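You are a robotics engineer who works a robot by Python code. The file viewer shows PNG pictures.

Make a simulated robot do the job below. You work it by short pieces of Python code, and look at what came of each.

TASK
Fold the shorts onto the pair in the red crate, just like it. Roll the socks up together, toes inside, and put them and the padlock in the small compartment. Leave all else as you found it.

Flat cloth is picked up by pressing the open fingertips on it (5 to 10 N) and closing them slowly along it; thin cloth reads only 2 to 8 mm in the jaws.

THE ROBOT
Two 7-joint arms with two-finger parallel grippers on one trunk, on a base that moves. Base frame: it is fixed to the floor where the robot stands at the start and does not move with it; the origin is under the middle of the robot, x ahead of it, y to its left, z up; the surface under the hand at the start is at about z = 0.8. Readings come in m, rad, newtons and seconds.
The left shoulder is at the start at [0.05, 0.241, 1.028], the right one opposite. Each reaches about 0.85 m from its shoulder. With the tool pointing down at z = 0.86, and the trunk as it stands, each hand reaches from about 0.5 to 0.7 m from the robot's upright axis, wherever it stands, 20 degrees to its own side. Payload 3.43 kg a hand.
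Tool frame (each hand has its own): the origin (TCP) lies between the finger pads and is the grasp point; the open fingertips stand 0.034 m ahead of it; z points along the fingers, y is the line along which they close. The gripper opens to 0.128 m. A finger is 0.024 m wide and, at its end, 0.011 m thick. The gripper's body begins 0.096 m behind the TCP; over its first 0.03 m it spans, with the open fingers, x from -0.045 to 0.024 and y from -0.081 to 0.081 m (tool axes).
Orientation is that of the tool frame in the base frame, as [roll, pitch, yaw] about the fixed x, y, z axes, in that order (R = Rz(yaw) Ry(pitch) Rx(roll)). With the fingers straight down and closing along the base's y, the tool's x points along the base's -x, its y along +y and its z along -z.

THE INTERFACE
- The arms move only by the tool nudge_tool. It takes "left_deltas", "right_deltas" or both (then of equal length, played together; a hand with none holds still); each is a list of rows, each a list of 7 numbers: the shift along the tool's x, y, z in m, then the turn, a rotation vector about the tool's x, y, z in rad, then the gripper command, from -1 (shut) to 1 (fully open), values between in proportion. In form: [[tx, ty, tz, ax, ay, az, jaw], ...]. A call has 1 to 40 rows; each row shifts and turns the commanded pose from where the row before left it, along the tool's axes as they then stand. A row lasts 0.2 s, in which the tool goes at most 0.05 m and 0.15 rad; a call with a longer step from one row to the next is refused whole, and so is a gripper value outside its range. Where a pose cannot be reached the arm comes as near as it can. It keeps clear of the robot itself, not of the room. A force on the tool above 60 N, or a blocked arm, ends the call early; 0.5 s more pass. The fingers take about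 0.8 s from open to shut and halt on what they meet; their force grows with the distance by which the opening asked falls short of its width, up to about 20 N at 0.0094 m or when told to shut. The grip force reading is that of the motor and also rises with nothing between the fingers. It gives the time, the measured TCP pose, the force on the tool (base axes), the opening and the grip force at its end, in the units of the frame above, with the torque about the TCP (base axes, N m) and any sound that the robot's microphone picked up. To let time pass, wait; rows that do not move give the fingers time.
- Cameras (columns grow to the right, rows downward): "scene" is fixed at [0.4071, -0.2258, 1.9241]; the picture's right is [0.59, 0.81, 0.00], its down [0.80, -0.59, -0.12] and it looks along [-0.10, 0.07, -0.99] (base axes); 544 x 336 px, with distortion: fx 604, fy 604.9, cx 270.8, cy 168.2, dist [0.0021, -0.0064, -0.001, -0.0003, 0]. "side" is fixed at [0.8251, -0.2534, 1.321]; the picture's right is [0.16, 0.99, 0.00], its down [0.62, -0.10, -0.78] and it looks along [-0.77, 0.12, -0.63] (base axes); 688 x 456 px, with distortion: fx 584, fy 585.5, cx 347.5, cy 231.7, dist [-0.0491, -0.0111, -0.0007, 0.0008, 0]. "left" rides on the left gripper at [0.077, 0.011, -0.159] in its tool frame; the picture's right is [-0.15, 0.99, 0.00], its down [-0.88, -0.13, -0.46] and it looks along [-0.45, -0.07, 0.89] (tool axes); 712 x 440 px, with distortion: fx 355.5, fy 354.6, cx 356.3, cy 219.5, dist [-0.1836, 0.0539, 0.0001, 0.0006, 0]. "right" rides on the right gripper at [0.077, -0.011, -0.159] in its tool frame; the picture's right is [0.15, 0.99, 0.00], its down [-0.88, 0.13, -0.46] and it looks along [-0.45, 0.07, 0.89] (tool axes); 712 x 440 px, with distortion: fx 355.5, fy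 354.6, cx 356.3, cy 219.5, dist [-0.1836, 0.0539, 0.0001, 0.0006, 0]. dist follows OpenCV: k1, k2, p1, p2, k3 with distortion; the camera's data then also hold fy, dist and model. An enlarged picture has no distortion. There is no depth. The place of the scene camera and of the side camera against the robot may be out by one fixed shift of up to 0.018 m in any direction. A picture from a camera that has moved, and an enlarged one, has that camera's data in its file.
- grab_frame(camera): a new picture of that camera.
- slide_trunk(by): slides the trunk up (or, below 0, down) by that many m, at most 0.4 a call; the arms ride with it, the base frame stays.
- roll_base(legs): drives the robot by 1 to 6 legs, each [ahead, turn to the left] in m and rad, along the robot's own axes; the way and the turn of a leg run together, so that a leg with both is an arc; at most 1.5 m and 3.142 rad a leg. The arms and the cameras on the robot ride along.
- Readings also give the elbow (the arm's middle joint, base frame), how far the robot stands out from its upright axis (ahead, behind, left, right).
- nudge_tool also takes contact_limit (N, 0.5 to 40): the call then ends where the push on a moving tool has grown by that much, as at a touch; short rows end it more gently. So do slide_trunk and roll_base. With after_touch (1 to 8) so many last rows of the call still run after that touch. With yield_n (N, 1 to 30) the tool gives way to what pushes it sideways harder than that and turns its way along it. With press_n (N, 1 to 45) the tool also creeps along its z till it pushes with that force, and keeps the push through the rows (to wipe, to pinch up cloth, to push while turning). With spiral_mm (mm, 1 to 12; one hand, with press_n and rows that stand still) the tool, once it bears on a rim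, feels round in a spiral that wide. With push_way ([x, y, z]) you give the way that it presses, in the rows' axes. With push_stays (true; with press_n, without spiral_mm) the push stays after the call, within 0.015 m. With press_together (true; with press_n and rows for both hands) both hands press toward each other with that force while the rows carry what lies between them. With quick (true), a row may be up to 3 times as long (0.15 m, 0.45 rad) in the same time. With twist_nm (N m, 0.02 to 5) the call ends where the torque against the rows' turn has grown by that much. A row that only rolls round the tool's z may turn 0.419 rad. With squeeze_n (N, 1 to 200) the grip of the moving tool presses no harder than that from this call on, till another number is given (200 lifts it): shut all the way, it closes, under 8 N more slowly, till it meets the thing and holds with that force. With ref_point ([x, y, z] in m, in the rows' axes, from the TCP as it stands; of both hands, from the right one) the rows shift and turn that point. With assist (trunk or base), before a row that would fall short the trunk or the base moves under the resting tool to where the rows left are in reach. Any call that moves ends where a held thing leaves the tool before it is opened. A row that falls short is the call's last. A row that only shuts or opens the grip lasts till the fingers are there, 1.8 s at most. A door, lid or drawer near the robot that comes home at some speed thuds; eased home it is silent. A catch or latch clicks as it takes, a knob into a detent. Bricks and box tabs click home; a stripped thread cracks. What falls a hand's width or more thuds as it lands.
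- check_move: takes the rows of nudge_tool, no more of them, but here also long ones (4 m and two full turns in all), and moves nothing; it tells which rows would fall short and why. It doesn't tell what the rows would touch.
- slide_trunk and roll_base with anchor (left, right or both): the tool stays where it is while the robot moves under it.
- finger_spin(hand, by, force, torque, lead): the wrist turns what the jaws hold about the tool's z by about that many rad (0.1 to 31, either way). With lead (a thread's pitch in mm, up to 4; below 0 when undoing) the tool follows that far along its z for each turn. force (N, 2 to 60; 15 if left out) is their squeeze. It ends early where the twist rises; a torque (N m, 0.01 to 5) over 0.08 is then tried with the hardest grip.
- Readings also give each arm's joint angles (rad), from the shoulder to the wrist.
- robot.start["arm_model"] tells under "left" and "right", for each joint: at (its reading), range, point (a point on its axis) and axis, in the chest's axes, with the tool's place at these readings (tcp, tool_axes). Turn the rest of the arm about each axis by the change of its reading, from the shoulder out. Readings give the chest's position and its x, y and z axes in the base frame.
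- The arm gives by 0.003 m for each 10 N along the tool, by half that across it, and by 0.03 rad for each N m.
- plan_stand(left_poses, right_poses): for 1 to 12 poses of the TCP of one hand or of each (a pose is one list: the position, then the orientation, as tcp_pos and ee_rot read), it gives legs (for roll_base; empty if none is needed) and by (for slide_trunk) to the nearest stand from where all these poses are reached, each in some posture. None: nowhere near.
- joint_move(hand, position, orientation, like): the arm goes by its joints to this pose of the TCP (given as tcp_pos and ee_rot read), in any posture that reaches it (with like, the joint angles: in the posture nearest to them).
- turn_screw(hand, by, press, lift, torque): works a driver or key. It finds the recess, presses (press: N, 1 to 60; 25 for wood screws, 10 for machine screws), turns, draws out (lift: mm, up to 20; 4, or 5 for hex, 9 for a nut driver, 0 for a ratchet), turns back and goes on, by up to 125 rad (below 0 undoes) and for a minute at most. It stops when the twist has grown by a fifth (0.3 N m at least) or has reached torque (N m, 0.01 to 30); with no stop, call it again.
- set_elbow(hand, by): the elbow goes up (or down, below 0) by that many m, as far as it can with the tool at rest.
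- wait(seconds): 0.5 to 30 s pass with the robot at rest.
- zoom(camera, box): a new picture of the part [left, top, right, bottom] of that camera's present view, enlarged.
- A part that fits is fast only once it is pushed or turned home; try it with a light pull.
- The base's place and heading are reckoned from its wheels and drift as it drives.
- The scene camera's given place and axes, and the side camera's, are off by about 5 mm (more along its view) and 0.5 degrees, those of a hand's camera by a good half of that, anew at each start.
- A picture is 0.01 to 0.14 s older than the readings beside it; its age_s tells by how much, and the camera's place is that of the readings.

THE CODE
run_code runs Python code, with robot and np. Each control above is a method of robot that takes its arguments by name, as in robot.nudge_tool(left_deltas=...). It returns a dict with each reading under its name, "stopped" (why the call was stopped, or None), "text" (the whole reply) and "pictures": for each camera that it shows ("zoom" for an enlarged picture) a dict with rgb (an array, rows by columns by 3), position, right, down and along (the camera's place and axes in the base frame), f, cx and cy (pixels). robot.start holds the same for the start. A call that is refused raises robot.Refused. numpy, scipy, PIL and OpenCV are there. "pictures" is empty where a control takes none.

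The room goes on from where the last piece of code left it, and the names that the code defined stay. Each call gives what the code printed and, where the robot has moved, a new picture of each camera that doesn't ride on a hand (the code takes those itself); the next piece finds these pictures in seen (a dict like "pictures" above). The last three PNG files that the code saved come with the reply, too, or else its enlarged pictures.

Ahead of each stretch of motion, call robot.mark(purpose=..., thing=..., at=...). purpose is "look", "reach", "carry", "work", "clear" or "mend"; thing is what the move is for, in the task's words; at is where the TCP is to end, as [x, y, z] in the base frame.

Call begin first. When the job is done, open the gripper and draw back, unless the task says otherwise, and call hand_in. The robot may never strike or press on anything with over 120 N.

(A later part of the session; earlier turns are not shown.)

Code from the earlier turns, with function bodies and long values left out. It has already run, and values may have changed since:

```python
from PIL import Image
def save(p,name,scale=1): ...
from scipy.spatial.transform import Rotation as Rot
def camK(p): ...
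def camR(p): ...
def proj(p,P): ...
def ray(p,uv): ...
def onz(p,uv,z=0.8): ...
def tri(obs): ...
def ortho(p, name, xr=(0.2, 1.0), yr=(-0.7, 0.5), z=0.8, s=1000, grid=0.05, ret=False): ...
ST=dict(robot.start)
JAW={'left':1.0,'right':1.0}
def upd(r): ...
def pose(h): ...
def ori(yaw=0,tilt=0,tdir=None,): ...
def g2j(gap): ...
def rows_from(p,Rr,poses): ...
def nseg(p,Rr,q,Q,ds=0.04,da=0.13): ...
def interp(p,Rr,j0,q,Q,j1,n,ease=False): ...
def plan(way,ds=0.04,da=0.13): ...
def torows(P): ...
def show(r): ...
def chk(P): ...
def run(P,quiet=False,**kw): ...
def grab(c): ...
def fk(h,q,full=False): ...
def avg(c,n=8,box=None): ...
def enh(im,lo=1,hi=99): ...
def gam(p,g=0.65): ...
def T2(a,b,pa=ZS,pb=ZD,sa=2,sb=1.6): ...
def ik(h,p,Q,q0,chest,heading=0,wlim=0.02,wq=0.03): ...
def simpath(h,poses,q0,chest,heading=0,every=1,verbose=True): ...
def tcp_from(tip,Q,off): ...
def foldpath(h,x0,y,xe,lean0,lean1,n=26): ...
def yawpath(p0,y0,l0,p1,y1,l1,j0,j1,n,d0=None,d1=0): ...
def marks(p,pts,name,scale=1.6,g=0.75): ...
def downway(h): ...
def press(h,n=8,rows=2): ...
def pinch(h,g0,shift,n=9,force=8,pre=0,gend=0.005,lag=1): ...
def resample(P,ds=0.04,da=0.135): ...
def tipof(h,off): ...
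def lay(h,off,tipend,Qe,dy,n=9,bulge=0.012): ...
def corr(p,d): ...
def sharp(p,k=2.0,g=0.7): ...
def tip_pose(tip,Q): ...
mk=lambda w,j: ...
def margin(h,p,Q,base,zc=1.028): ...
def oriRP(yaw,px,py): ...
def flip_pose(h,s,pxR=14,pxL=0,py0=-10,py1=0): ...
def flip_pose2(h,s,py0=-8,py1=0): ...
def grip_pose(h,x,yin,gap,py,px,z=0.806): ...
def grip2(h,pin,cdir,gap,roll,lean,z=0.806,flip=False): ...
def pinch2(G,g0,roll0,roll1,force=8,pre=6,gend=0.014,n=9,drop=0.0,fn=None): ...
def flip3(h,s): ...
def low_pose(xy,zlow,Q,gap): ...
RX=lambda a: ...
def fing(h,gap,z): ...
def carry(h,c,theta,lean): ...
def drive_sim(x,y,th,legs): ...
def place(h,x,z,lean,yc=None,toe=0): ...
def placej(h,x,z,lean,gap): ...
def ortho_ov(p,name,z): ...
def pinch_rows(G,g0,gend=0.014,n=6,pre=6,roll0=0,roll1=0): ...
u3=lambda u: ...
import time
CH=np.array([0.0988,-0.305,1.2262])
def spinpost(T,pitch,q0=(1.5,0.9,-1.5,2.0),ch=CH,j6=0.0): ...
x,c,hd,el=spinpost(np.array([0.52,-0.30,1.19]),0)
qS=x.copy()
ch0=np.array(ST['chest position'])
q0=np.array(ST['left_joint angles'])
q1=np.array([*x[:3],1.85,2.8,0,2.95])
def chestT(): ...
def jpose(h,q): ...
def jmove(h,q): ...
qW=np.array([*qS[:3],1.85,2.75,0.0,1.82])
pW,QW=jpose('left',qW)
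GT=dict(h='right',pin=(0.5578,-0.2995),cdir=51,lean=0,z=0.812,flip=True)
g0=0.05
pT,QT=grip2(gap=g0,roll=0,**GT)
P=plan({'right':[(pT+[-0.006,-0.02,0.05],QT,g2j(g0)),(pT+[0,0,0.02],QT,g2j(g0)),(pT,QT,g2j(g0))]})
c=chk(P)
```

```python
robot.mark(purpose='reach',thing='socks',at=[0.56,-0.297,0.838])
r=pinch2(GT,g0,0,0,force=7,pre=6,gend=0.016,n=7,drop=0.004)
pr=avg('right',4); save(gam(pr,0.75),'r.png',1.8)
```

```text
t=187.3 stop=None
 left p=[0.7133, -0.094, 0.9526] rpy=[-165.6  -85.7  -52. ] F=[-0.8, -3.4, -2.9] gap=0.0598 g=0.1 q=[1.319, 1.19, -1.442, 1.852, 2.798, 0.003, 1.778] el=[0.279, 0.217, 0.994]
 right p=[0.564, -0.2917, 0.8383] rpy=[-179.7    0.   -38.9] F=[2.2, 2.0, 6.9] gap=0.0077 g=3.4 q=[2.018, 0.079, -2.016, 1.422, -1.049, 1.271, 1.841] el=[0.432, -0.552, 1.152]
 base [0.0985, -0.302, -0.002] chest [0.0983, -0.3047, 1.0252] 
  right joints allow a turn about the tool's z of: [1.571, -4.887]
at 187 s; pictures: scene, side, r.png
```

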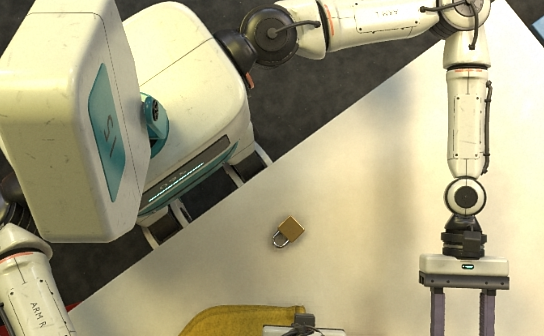

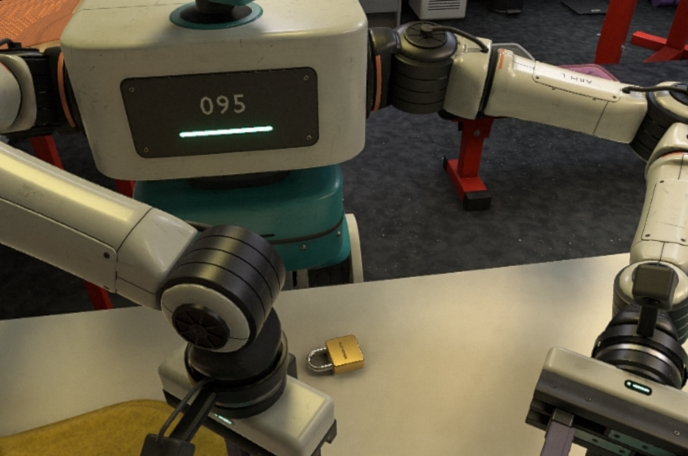

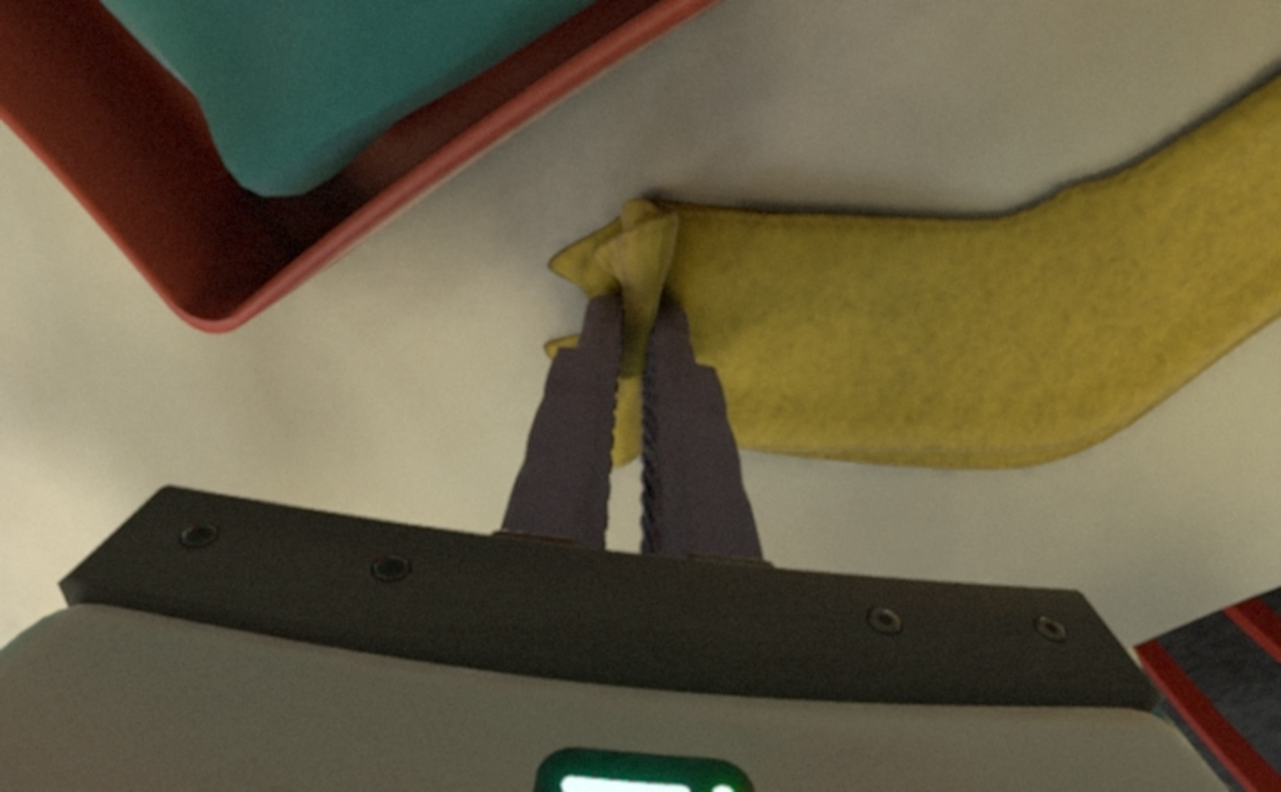

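```python
p,Q=pose('right'); Q=ori(-219)
P=plan({'right':[(p+[-0.002,-0.003,0.03],Q,-1),(p+[-0.016,-0.02,0.10],Q,-1),(np.array([0.515,-0.36,1.045]),Q,-1)]},ds=0.025)
c=chk(P)
if 'every row' in c['text']:
    robot.mark(purpose='carry',thing='socks',at=[0.515,-0.36,1.245])
    r=run(P)
    pr=avg('right',4); save(gam(pr,0.75),'r.png',1.6)
    save(grab('side'),'side.png',1.8)
```

```text
check: every row is in reach
t=189.8 stop=None
 left p=[0.7137, -0.094, 0.9522] rpy=[-166.   -85.6  -51.6] F=[1.2, -1.8, -2.8] gap=0.0598 g=0.1 q=[1.319, 1.19, -1.442, 1.852, 2.798, 0.003, 1.778] el=[0.279, 0.217, 0.994]
 right p=[0.5145, -0.3614, 1.0409] rpy=[179.7   0.1 -38.9] F=[1.3, 0.9, -2.4] gap=0.0077 g=3.1 q=[2.347, 0.3, -1.819, 1.457, -0.84, 1.676, 1.78] el=[0.367, -0.619, 1.233]
 base [0.0985, -0.302, -0.002] chest [0.0988, -0.3047, 1.0251] 
  right joints allow a turn about the tool's z of: [1.745, -4.887]
at 190 s; pictures: scene, side, r.png, side.png
```

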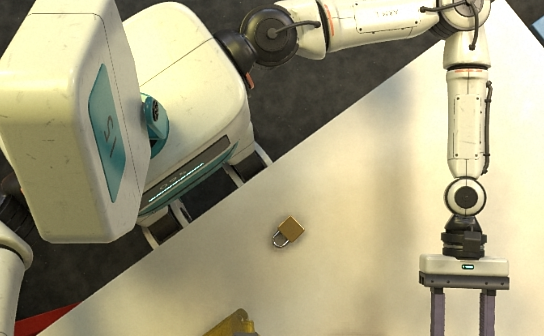

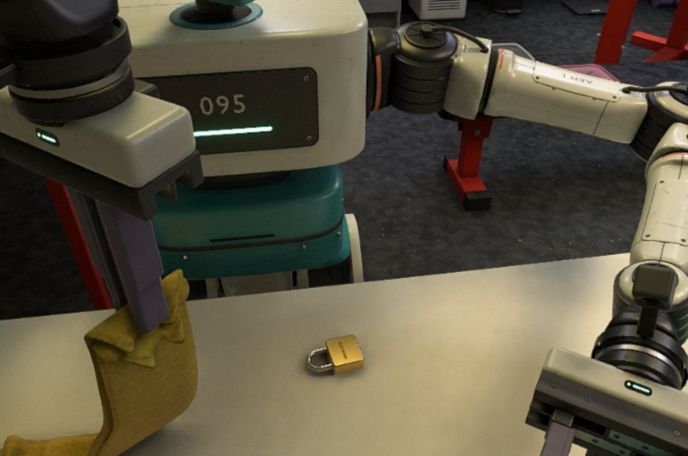

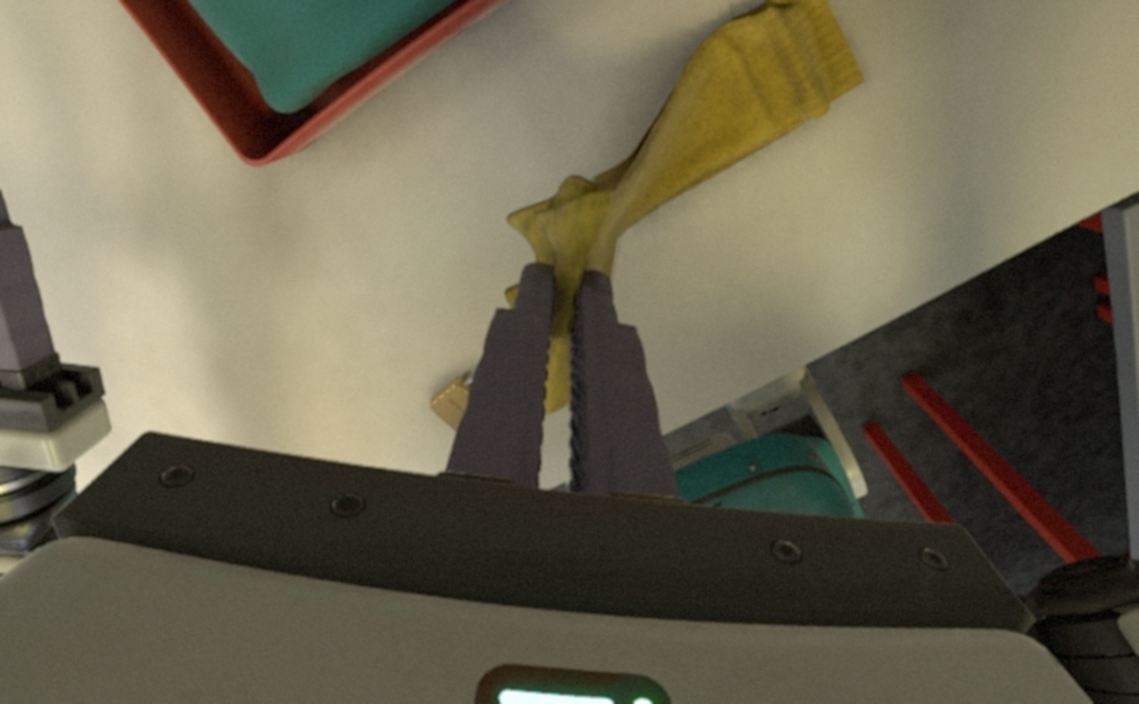

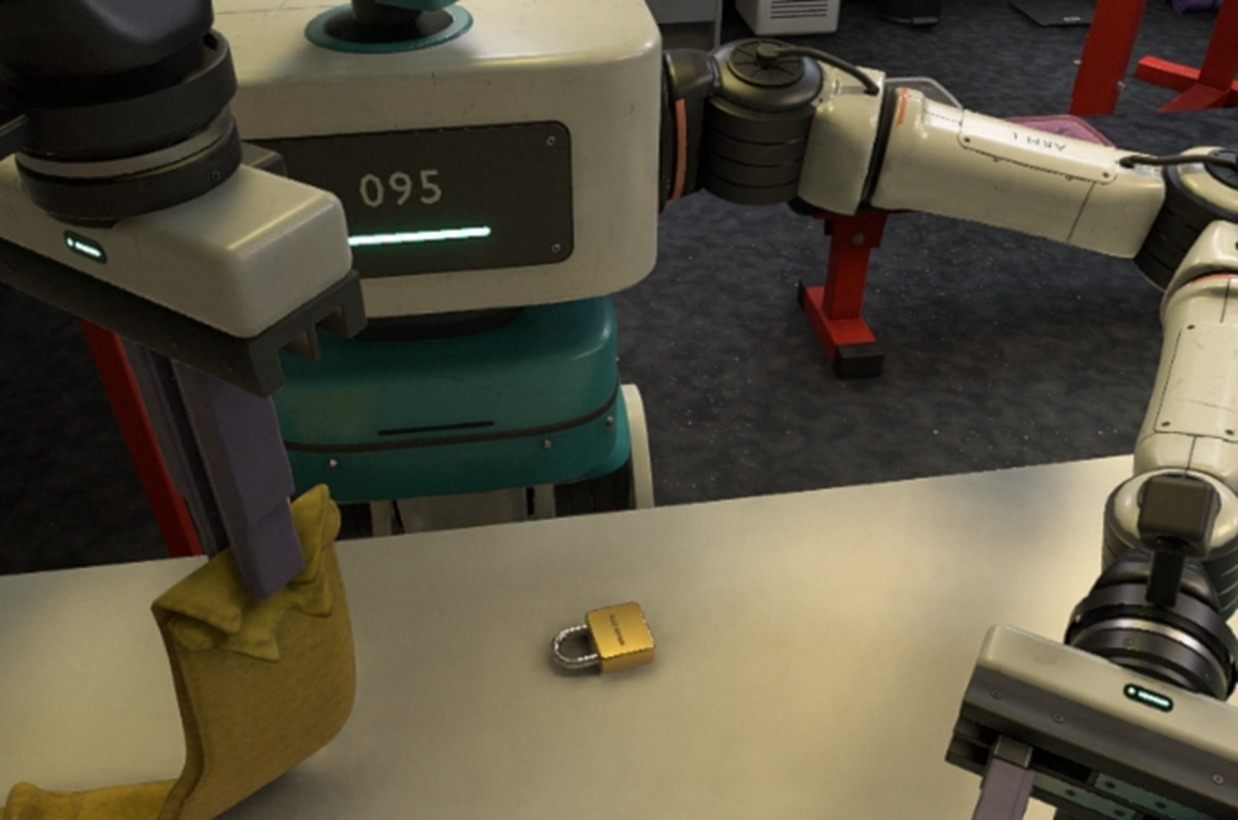

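```python
r=upd(robot.slide_trunk(by=0.195)); show(r)
pr=avg('right',4); save(gam(pr,0.75),'r.png',1.4)
save(grab('side'),'side.png',1.8)
```

```text
t=193.2 stop=None
 left p=[0.7139, -0.0936, 1.1469] rpy=[-165.9  -85.6  -51.7] F=[-2.9, -2.8, -1.4] gap=0.0598 g=0.1 q=[1.314, 1.19, -1.436, 1.85, 2.878, 0.002, 1.695] el=[0.278, 0.217, 1.189]
 right p=[0.5139, -0.3613, 1.2346] rpy=[179.7   0.1 -38.9] F=[0.7, 0.7, -2.5] gap=0.0077 g=2.5 q=[2.36, 0.297, -1.838, 1.463, -0.827, 1.663, 1.773] el=[0.365, -0.618, 1.431]
 base [0.0985, -0.302, -0.002] chest [0.0988, -0.3048, 1.2202]
at 195 s; pictures: scene, side, r.png, side.png
```

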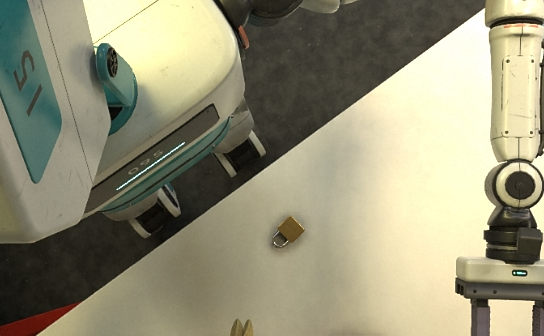

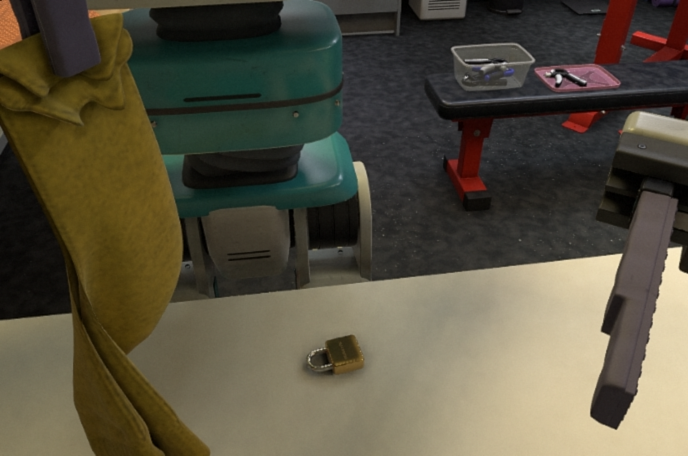

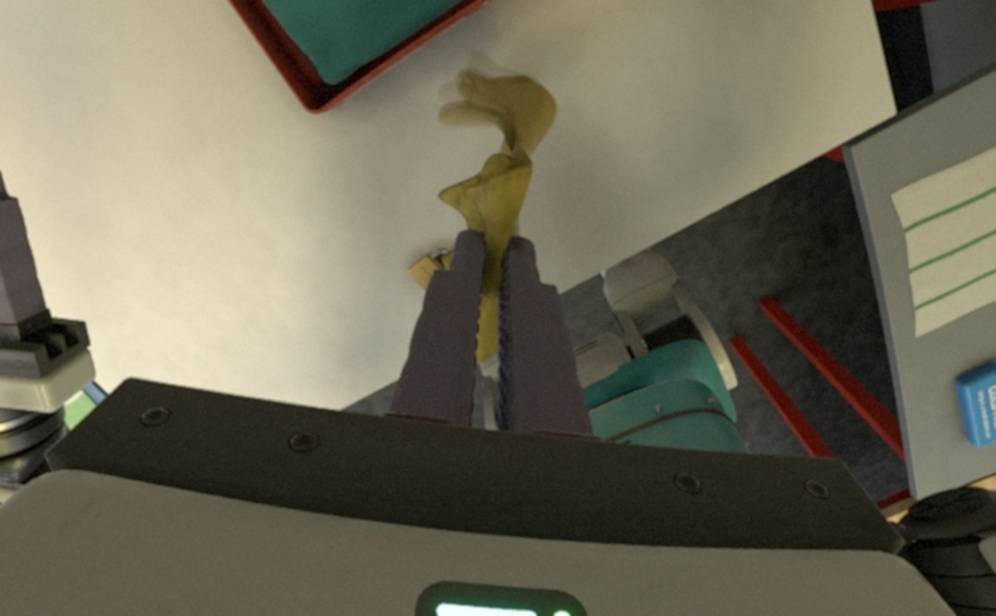

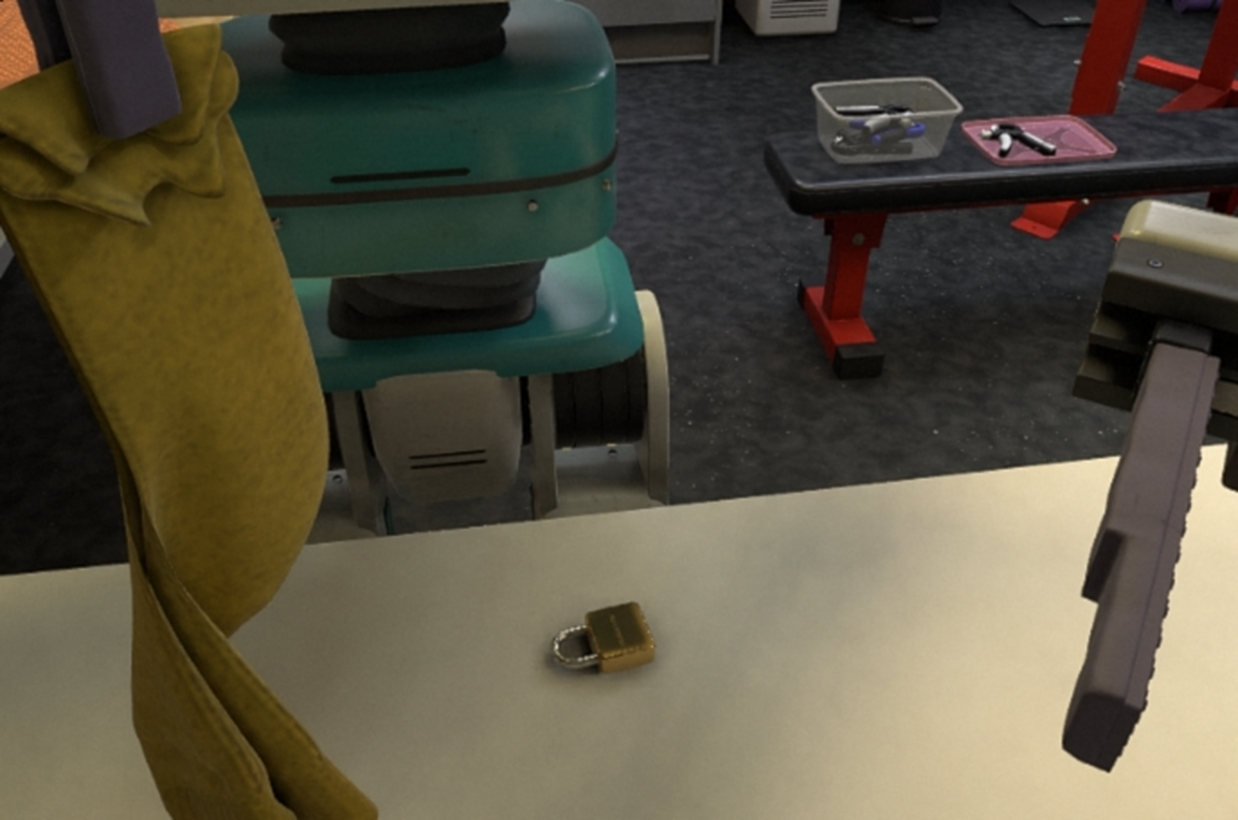

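```python
ims=[]
for i in range(3):
    time.sleep(0.5)
    ps=grab('side'); ims.append(gam(ps,0.75)['rgb'][:,:300])
Image.fromarray(np.hstack(ims)).resize((1620,821),Image.LANCZOS).save('side.png')
z=robot.zoom(camera='right',box=[250,10,470,200])['pictures']['zoom']; save(gam(z,0.75),'r.png',1.3)
pl=avg('left',2); save(gam(pl,0.75),'l.png',1.4)
```

```text
at 195 s; pictures: side.png, r.png, l.png
```

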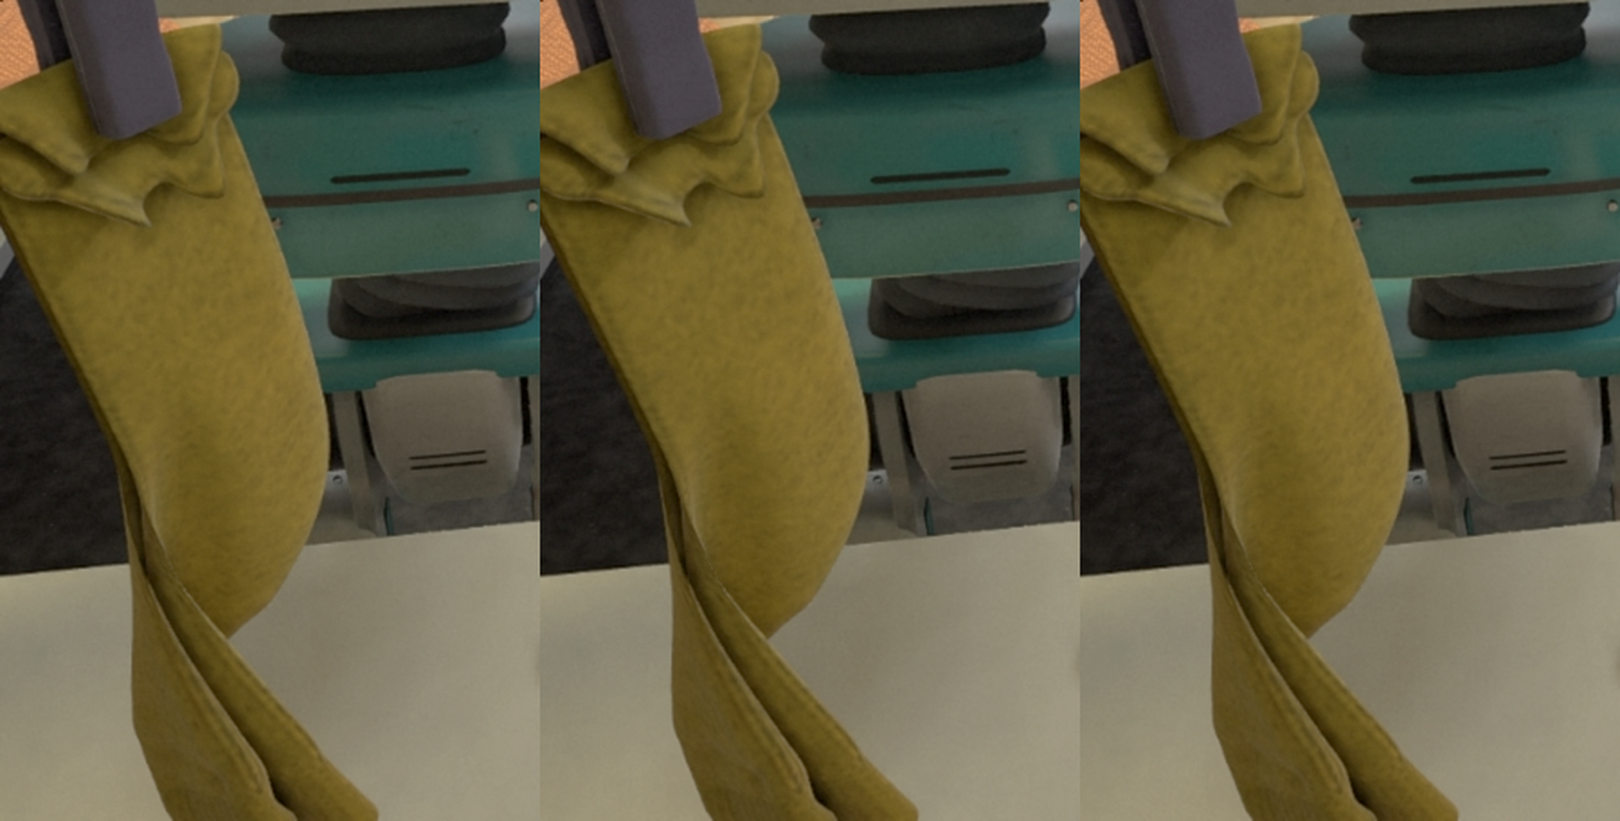

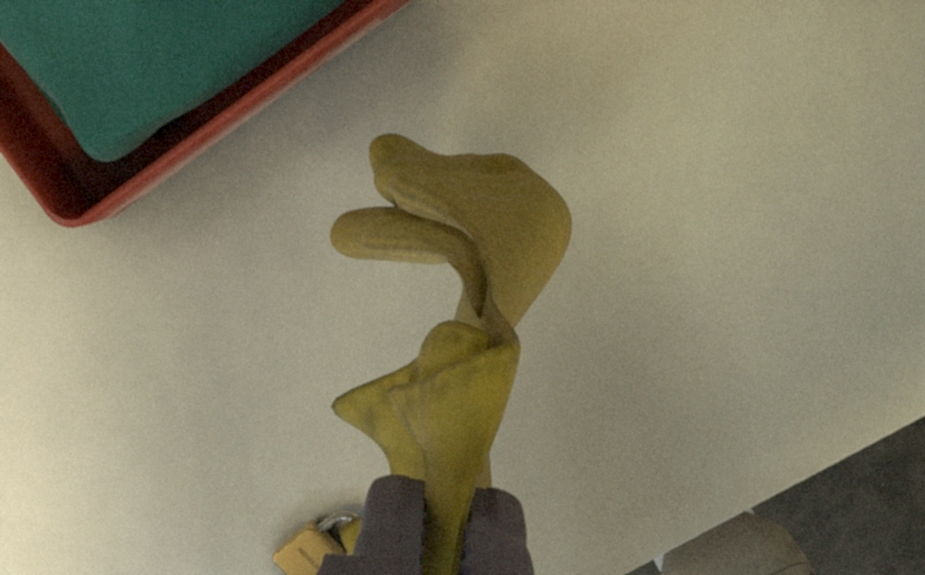

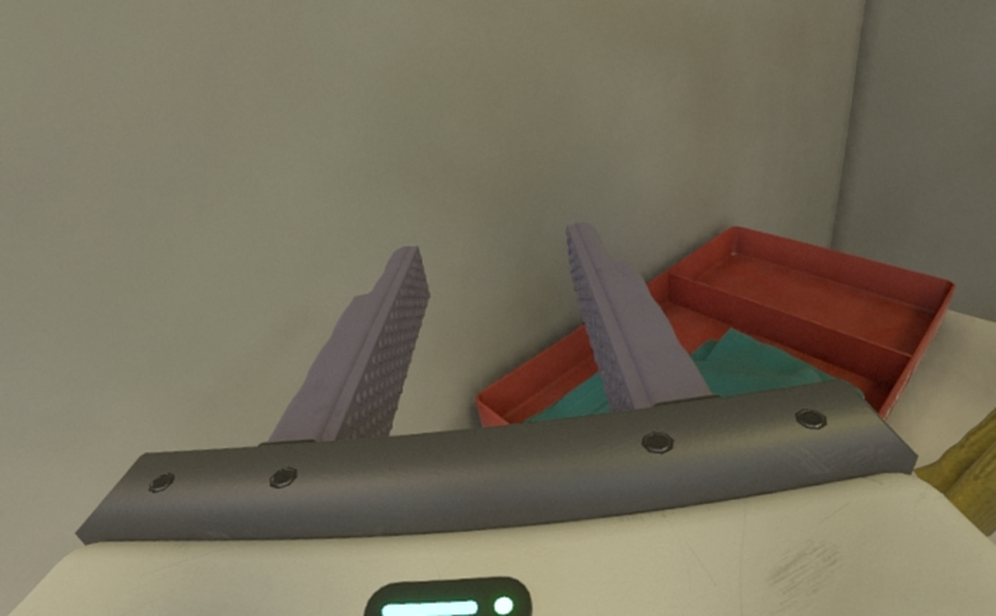

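```python
qA=np.array([*qS,2.78,0.0,1.79]); pA,QA=jpose('left',qA); aS=QA.apply([0,0,1.]); TS=pA+aS*0.034; hS=np.degrees(np.arctan2(aS[1],aS[0])); print(TS,hS,QA.apply([0,1,0]))
nS=np.array([np.cos(np.radians(hS+90)),np.sin(np.radians(hS+90)),0])
pV=TS+aS*0.068-nS*0.004; pV[2]=TS[2]+0.012+0.005+0.034; print(pV)
p,Q=pose('right'); n=22
P={'right':[]}
for i in range(1,n+1):
    s=i/n; s=0.6*s+0.4*(0.5-0.5*np.cos(np.pi*s))
    P['right'].append((p+(pV-p)*s,ori(-219+(hS+219)*s),-1))
c=chk(P)
if 'every row' in c['text']:
    robot.mark(purpose='carry',thing='socks',at=pV.round(3).tolist())
    r=run(P)
    robot.mark(purpose='reach',thing='socks',at=pA.round(3).tolist())
    r=jmove('left',qA)
    save(gam(grab('right'),0.75),'r.png',1.5); save(gam(grab('left'),0.75),'l.png',1.5); save(gam(grab('side'),0.75),'side.png',1.6)
```

```text
[ 0.52   -0.2999  1.1841] -66.91827038265296 [-0.9199 -0.392   0.0013]
[ 0.543  -0.364   1.2351]
check: every row is in reach
t=199.9 stop=None
 left p=[0.7139, -0.0934, 1.1472] rpy=[-165.9  -85.6  -51.7] F=[-2.6, -1.6, -0.3] gap=0.0598 g=0.0 q=[1.314, 1.192, -1.436, 1.85, 2.878, 0.002, 1.696] el=[0.278, 0.217, 1.189]
 right p=[0.5436, -0.3638, 1.2353] rpy=[179.8   0.  113. ] F=[-0.1, 0.1, -1.0] gap=0.0076 g=3.2 q=[2.171, 0.29, -1.62, 1.349, -1.031, 1.806, -0.862] el=[0.399, -0.616, 1.391]
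 base [0.0984, -0.302, -0.002] chest [0.0988, -0.3049, 1.2204] 
  right joints allow a turn about the tool's z of: [4.363, -2.094]
t=201.8 stop=None
 left p=[0.5061, -0.2688, 1.1839] rpy=[ 92.7 -89.7  20.6] F=[-2.8, -1.6, -2.8] gap=0.0598 g=0.0 q=[1.299, 1.19, -1.422, 2.37, 2.834, 0.009, 1.738] el=[0.278, 0.217, 1.187]
 right p=[0.5434, -0.3636, 1.2353] rpy=[179.8   0.  112.9] F=[-0.1, 0.3, -1.3] gap=0.0076 g=3.4 q=[2.169, 0.29, -1.62, 1.349, -1.031, 1.806, -0.859] el=[0.399, -0.616, 1.39]
 base [0.0985, -0.302, -0.002] chest [0.0987, -0.3048, 1.2204]
at 202 s; pictures: scene, side, r.png, l.png, side.png
```

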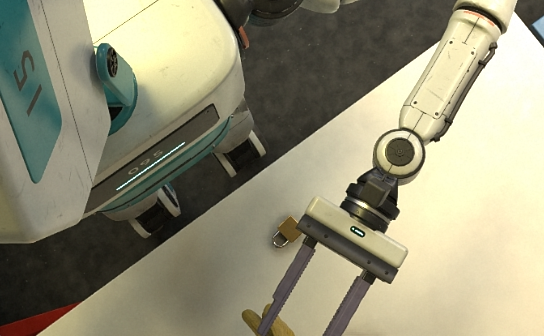

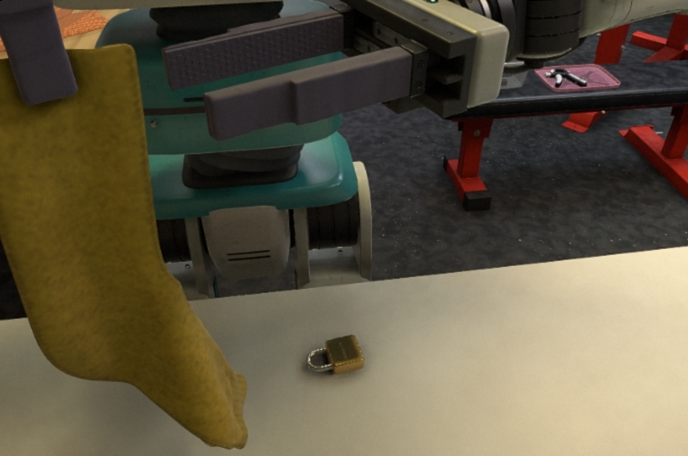

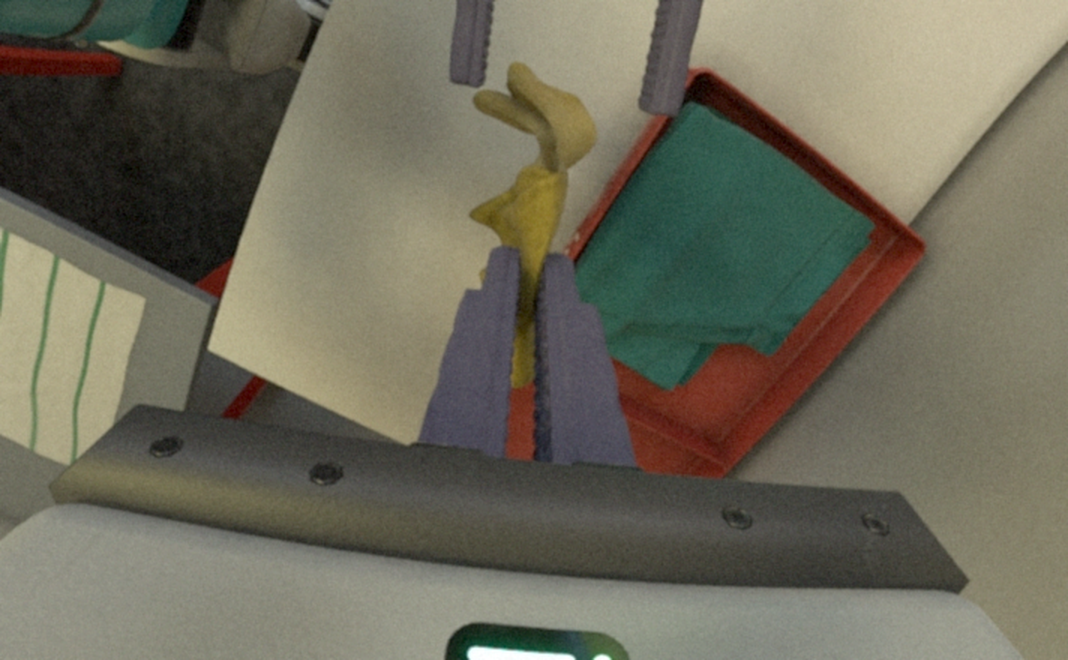

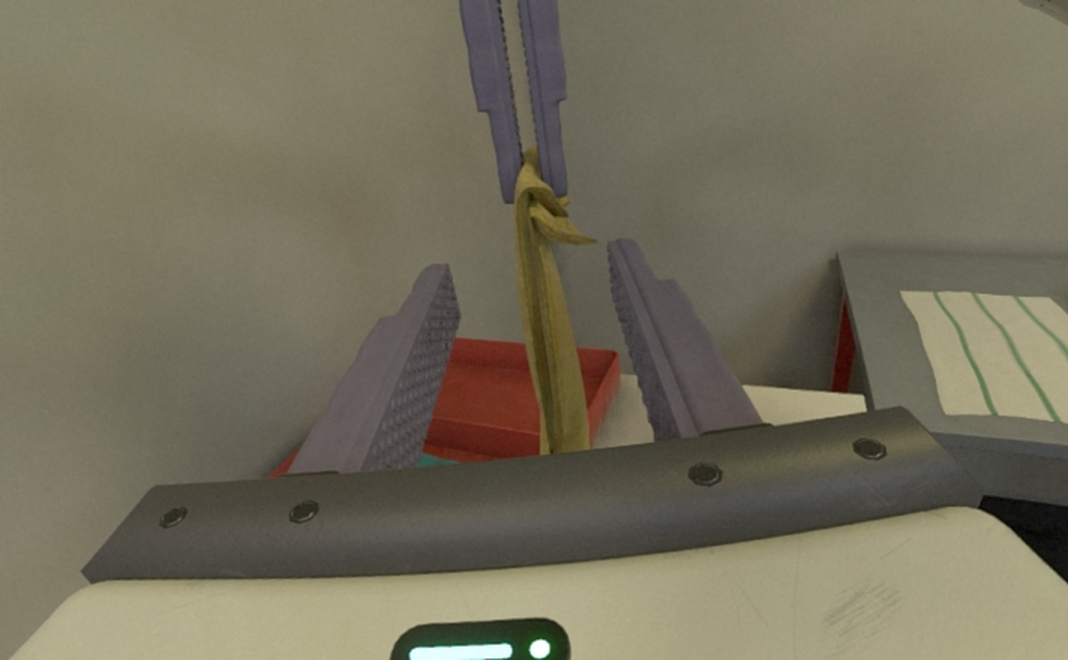

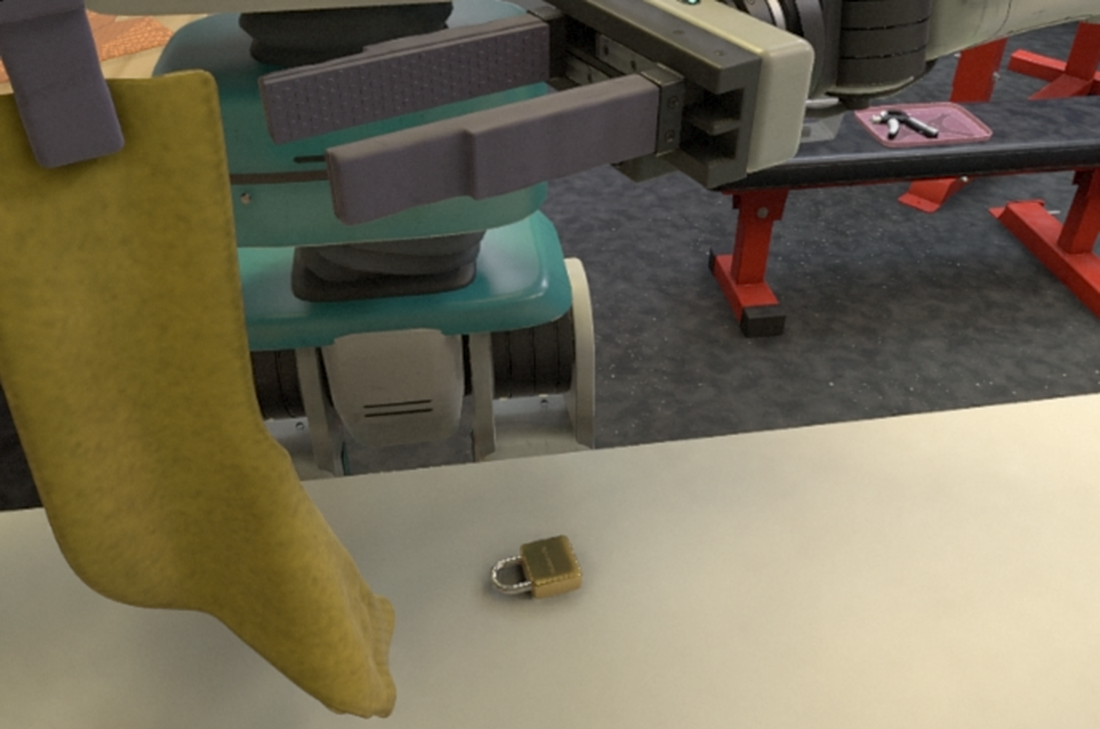

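```python
pL,QL=pose('left'); aS=QL.apply([0,0,1.]); TS=pL+aS*0.034
p,Q=pose('right')
pV=TS-aS*0.0145-nS*0.002; pV[2]=p[2]
P=plan({'right':[(pV,Q,-1)]},ds=0.014)
c=chk(P)
if 'every row' in c['text']:
    robot.mark(purpose='carry',thing='socks',at=pV.round(3).tolist())
    r=run(P)
    robot.mark(purpose='reach',thing='socks',at=pL.round(3).tolist())
    z6=[0.]*6
    r=upd(robot.nudge_tool(left_deltas=[z6+[g2j(g)] for g in (0.045,0.03,0.016,0,0)])); JAW['left']=-1; show(r)
    save(gam(grab('right'),0.75),'r.png',1.5); save(gam(grab('left'),0.75),'l.png',1.5); save(gam(grab('side'),0.75),'side.png',1.6)
```

```text
check: every row is in reach
t=203.6 stop=None
 left p=[0.5065, -0.2686, 1.184] rpy=[ 87.6 -89.7  25.6] F=[-2.3, -2.9, -1.9] gap=0.0598 g=0.0 q=[1.297, 1.189, -1.421, 2.367, 2.834, 0.005, 1.738] el=[0.278, 0.217, 1.187]
 right p=[0.511, -0.2876, 1.2351] rpy=[179.8   0.1 112.9] F=[-0.5, 0.3, -0.1] gap=0.0076 g=2.8 q=[2.183, 0.106, -1.58, 1.299, -0.995, 1.777, -0.719] el=[0.403, -0.559, 1.399]
 base [0.0985, -0.302, -0.002] chest [0.0986, -0.3047, 1.2204] 
  right joints allow a turn about the tool's z of: [4.189, -2.269]
t=210.8 stop=None
 left p=[0.5051, -0.2694, 1.1841] rpy=[ 82.9 -89.8  29.8] F=[-4.4, -3.8, -1.9] gap=0.0072 g=18.3 q=[1.292, 1.189, -1.414, 2.365, 2.833, -0.007, 1.737] el=[0.278, 0.217, 1.186]
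 right p=[0.5128, -0.2877, 1.2353] rpy=[179.5   0.  112.8] F=[3.2, 1.5, 0.6] gap=0.0076 g=2.9 q=[2.183, 0.106, -1.581, 1.297, -0.998, 1.773, -0.723] el=[0.403, -0.559, 1.399]
 base [0.0985, -0.302, -0.002] chest [0.0987, -0.3048, 1.2204] 
  left joints allow a turn about the tool's z of: [6.283, -1.222]
at 212 s; pictures: scene, side, r.png, l.png, side.png
```

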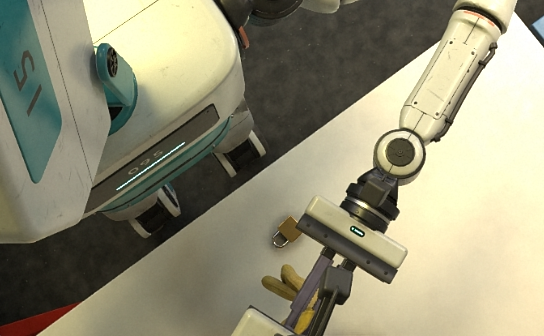

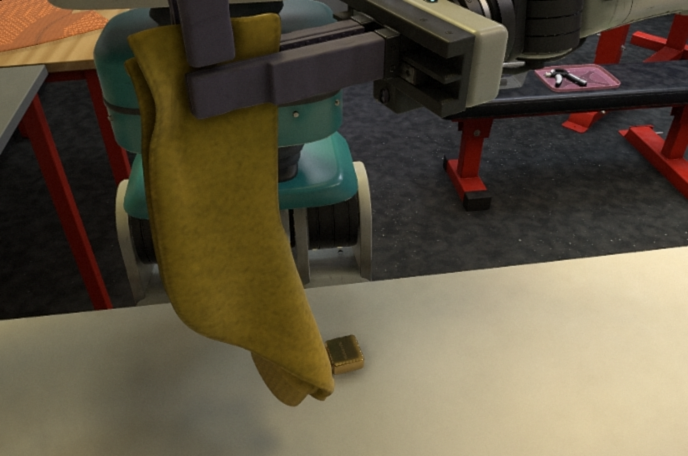

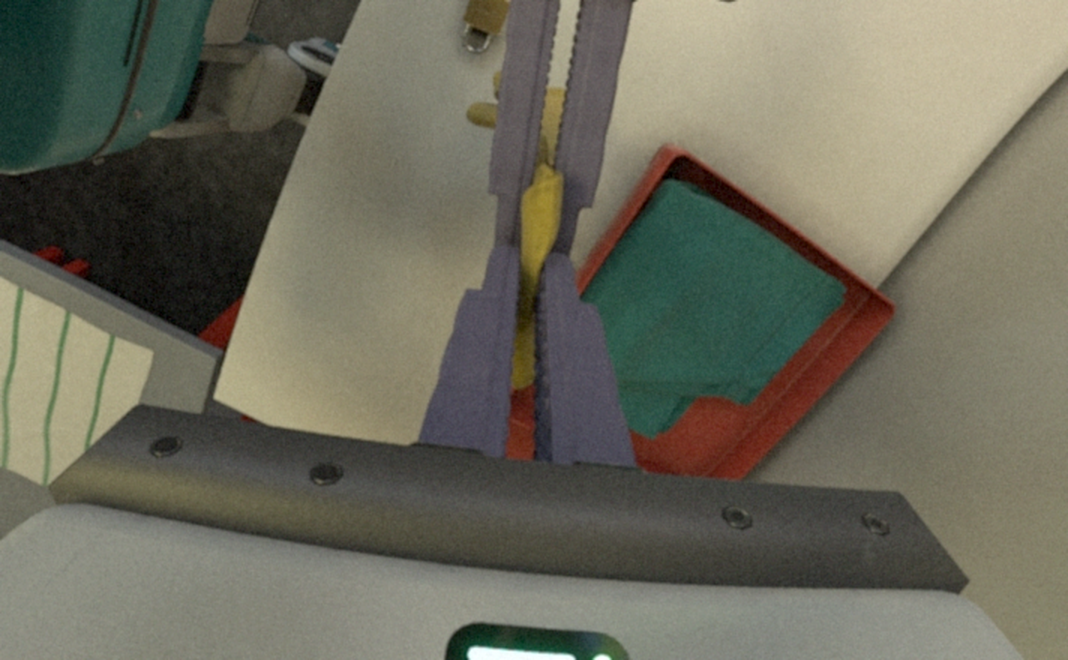

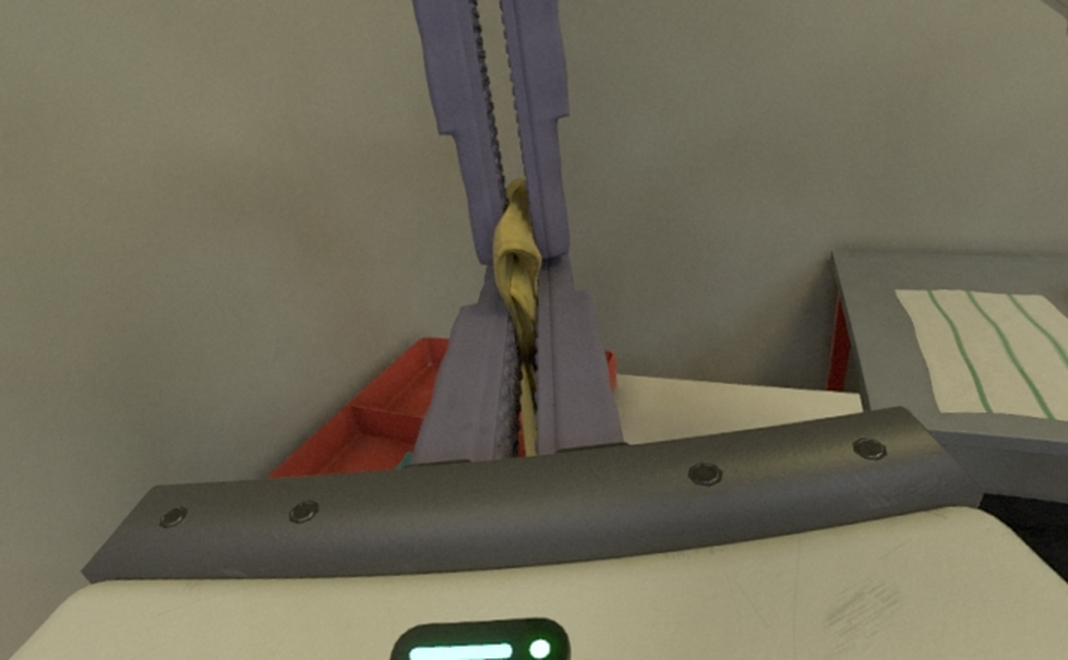

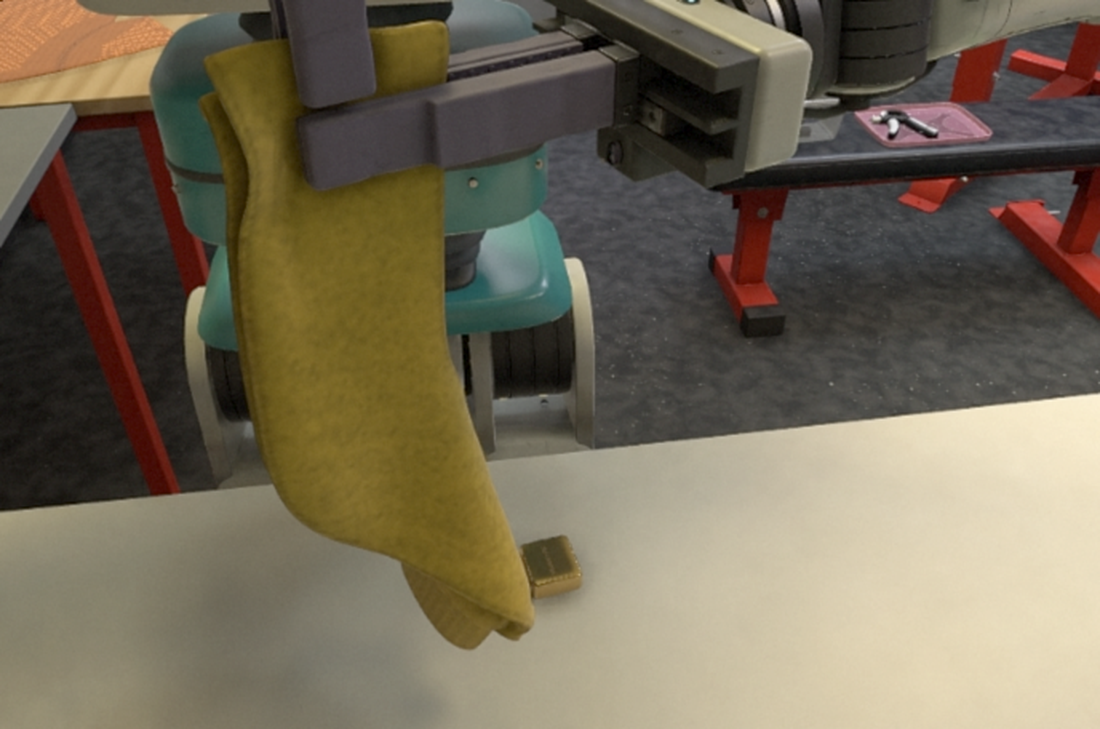

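```python
p,Q=pose('right'); pL,QL=pose('left'); aS=QL.apply([0,0,1.]); TS=pL+aS*0.034
pH=TS+aS*0.022; pH[2]=p[2]+0.06
P={'right':[(p,Q,g2j(0.03))]+interp(p,Q,g2j(0.03),p+[0,0,0.03],Q,g2j(0.045),2)+interp(p+[0,0,0.03],Q,g2j(0.045),pH,Q,g2j(0.075),3)}
c=chk(P)
print(robot.check_move(left_deltas=[[0,0,0,0,0,0.4,-1]]*27)['text'])
if 'every row' in c['text']:
    robot.mark(purpose='clear',thing='socks',at=pH.round(3).tolist())
    r=run(P)
    robot.mark(purpose='work',thing='socks',at=pL.round(3).tolist())
    def spin(a,step=0.3,**kw):
        n=int(np.ceil(abs(a)/step)); r=upd(robot.nudge_tool(left_deltas=[[0,0,0,0,0,a/n,JAW['left']]]*n,**kw)); show(r); return r
    def looks():
        save(gam(grab('right'),0.75),'r.png',1.5); save(gam(grab('left'),0.75),'l.png',1.3); save(gam(grab('side'),0.75),'side.png',1.6)
    r=spin(np.pi); looks()
```

```text
check: every row is in reach
left hand would fall short: row 27 (row 27: joint 5, 7 at its end (1 is at the shoulder); short by 0.002 m and 0.332 rad; another posture of the arm reaches the last pose; with assist the robot looks for a place from which the rows are in reach)
t=214.1 stop=None
 left p=[0.5066, -0.2688, 1.1839] rpy=[ 91.6 -89.8  21.4] F=[-5.0, -2.1, -1.6] gap=0.0072 g=18.3 q=[1.288, 1.189, -1.412, 2.363, 2.833, -0.003, 1.737] el=[0.278, 0.217, 1.187]
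 right p=[0.526, -0.3206, 1.2953] rpy=[-180.     0.2  112.9] F=[0.0, 1.3, -1.2] gap=0.0754 g=0.1 q=[2.293, 0.115, -1.63, 1.121, -0.92, 1.894, -0.88] el=[0.382, -0.562, 1.425]
 base [0.0985, -0.302, -0.002] chest [0.0987, -0.3048, 1.2212] 
  right joints allow a turn about the tool's z of: [4.363, -2.094]
t=217.2 stop=None
 left p=[0.5065, -0.2691, 1.1834] rpy=[-30.8  89.9 -97.9] F=[-2.0, -0.7, -2.9] gap=0.0068 g=16.6 q=[1.309, 1.189, -1.431, 2.363, 1.066, 0.007, 0.363] el=[0.279, 0.217, 1.187]
 right p=[0.5261, -0.3205, 1.2952] rpy=[-180.     0.3  112.9] F=[0.4, 0.9, -1.2] gap=0.0754 g=0.1 q=[2.293, 0.112, -1.623, 1.112, -0.923, 1.901, -0.881] el=[0.382, -0.561, 1.423]
 base [0.0985, -0.302, -0.002] chest [0.0986, -0.3047, 1.2189] 
  left joints allow a turn about the tool's z of: [6.283, -4.363]
at 219 s; pictures: scene, side, r.png, l.png, side.png
```

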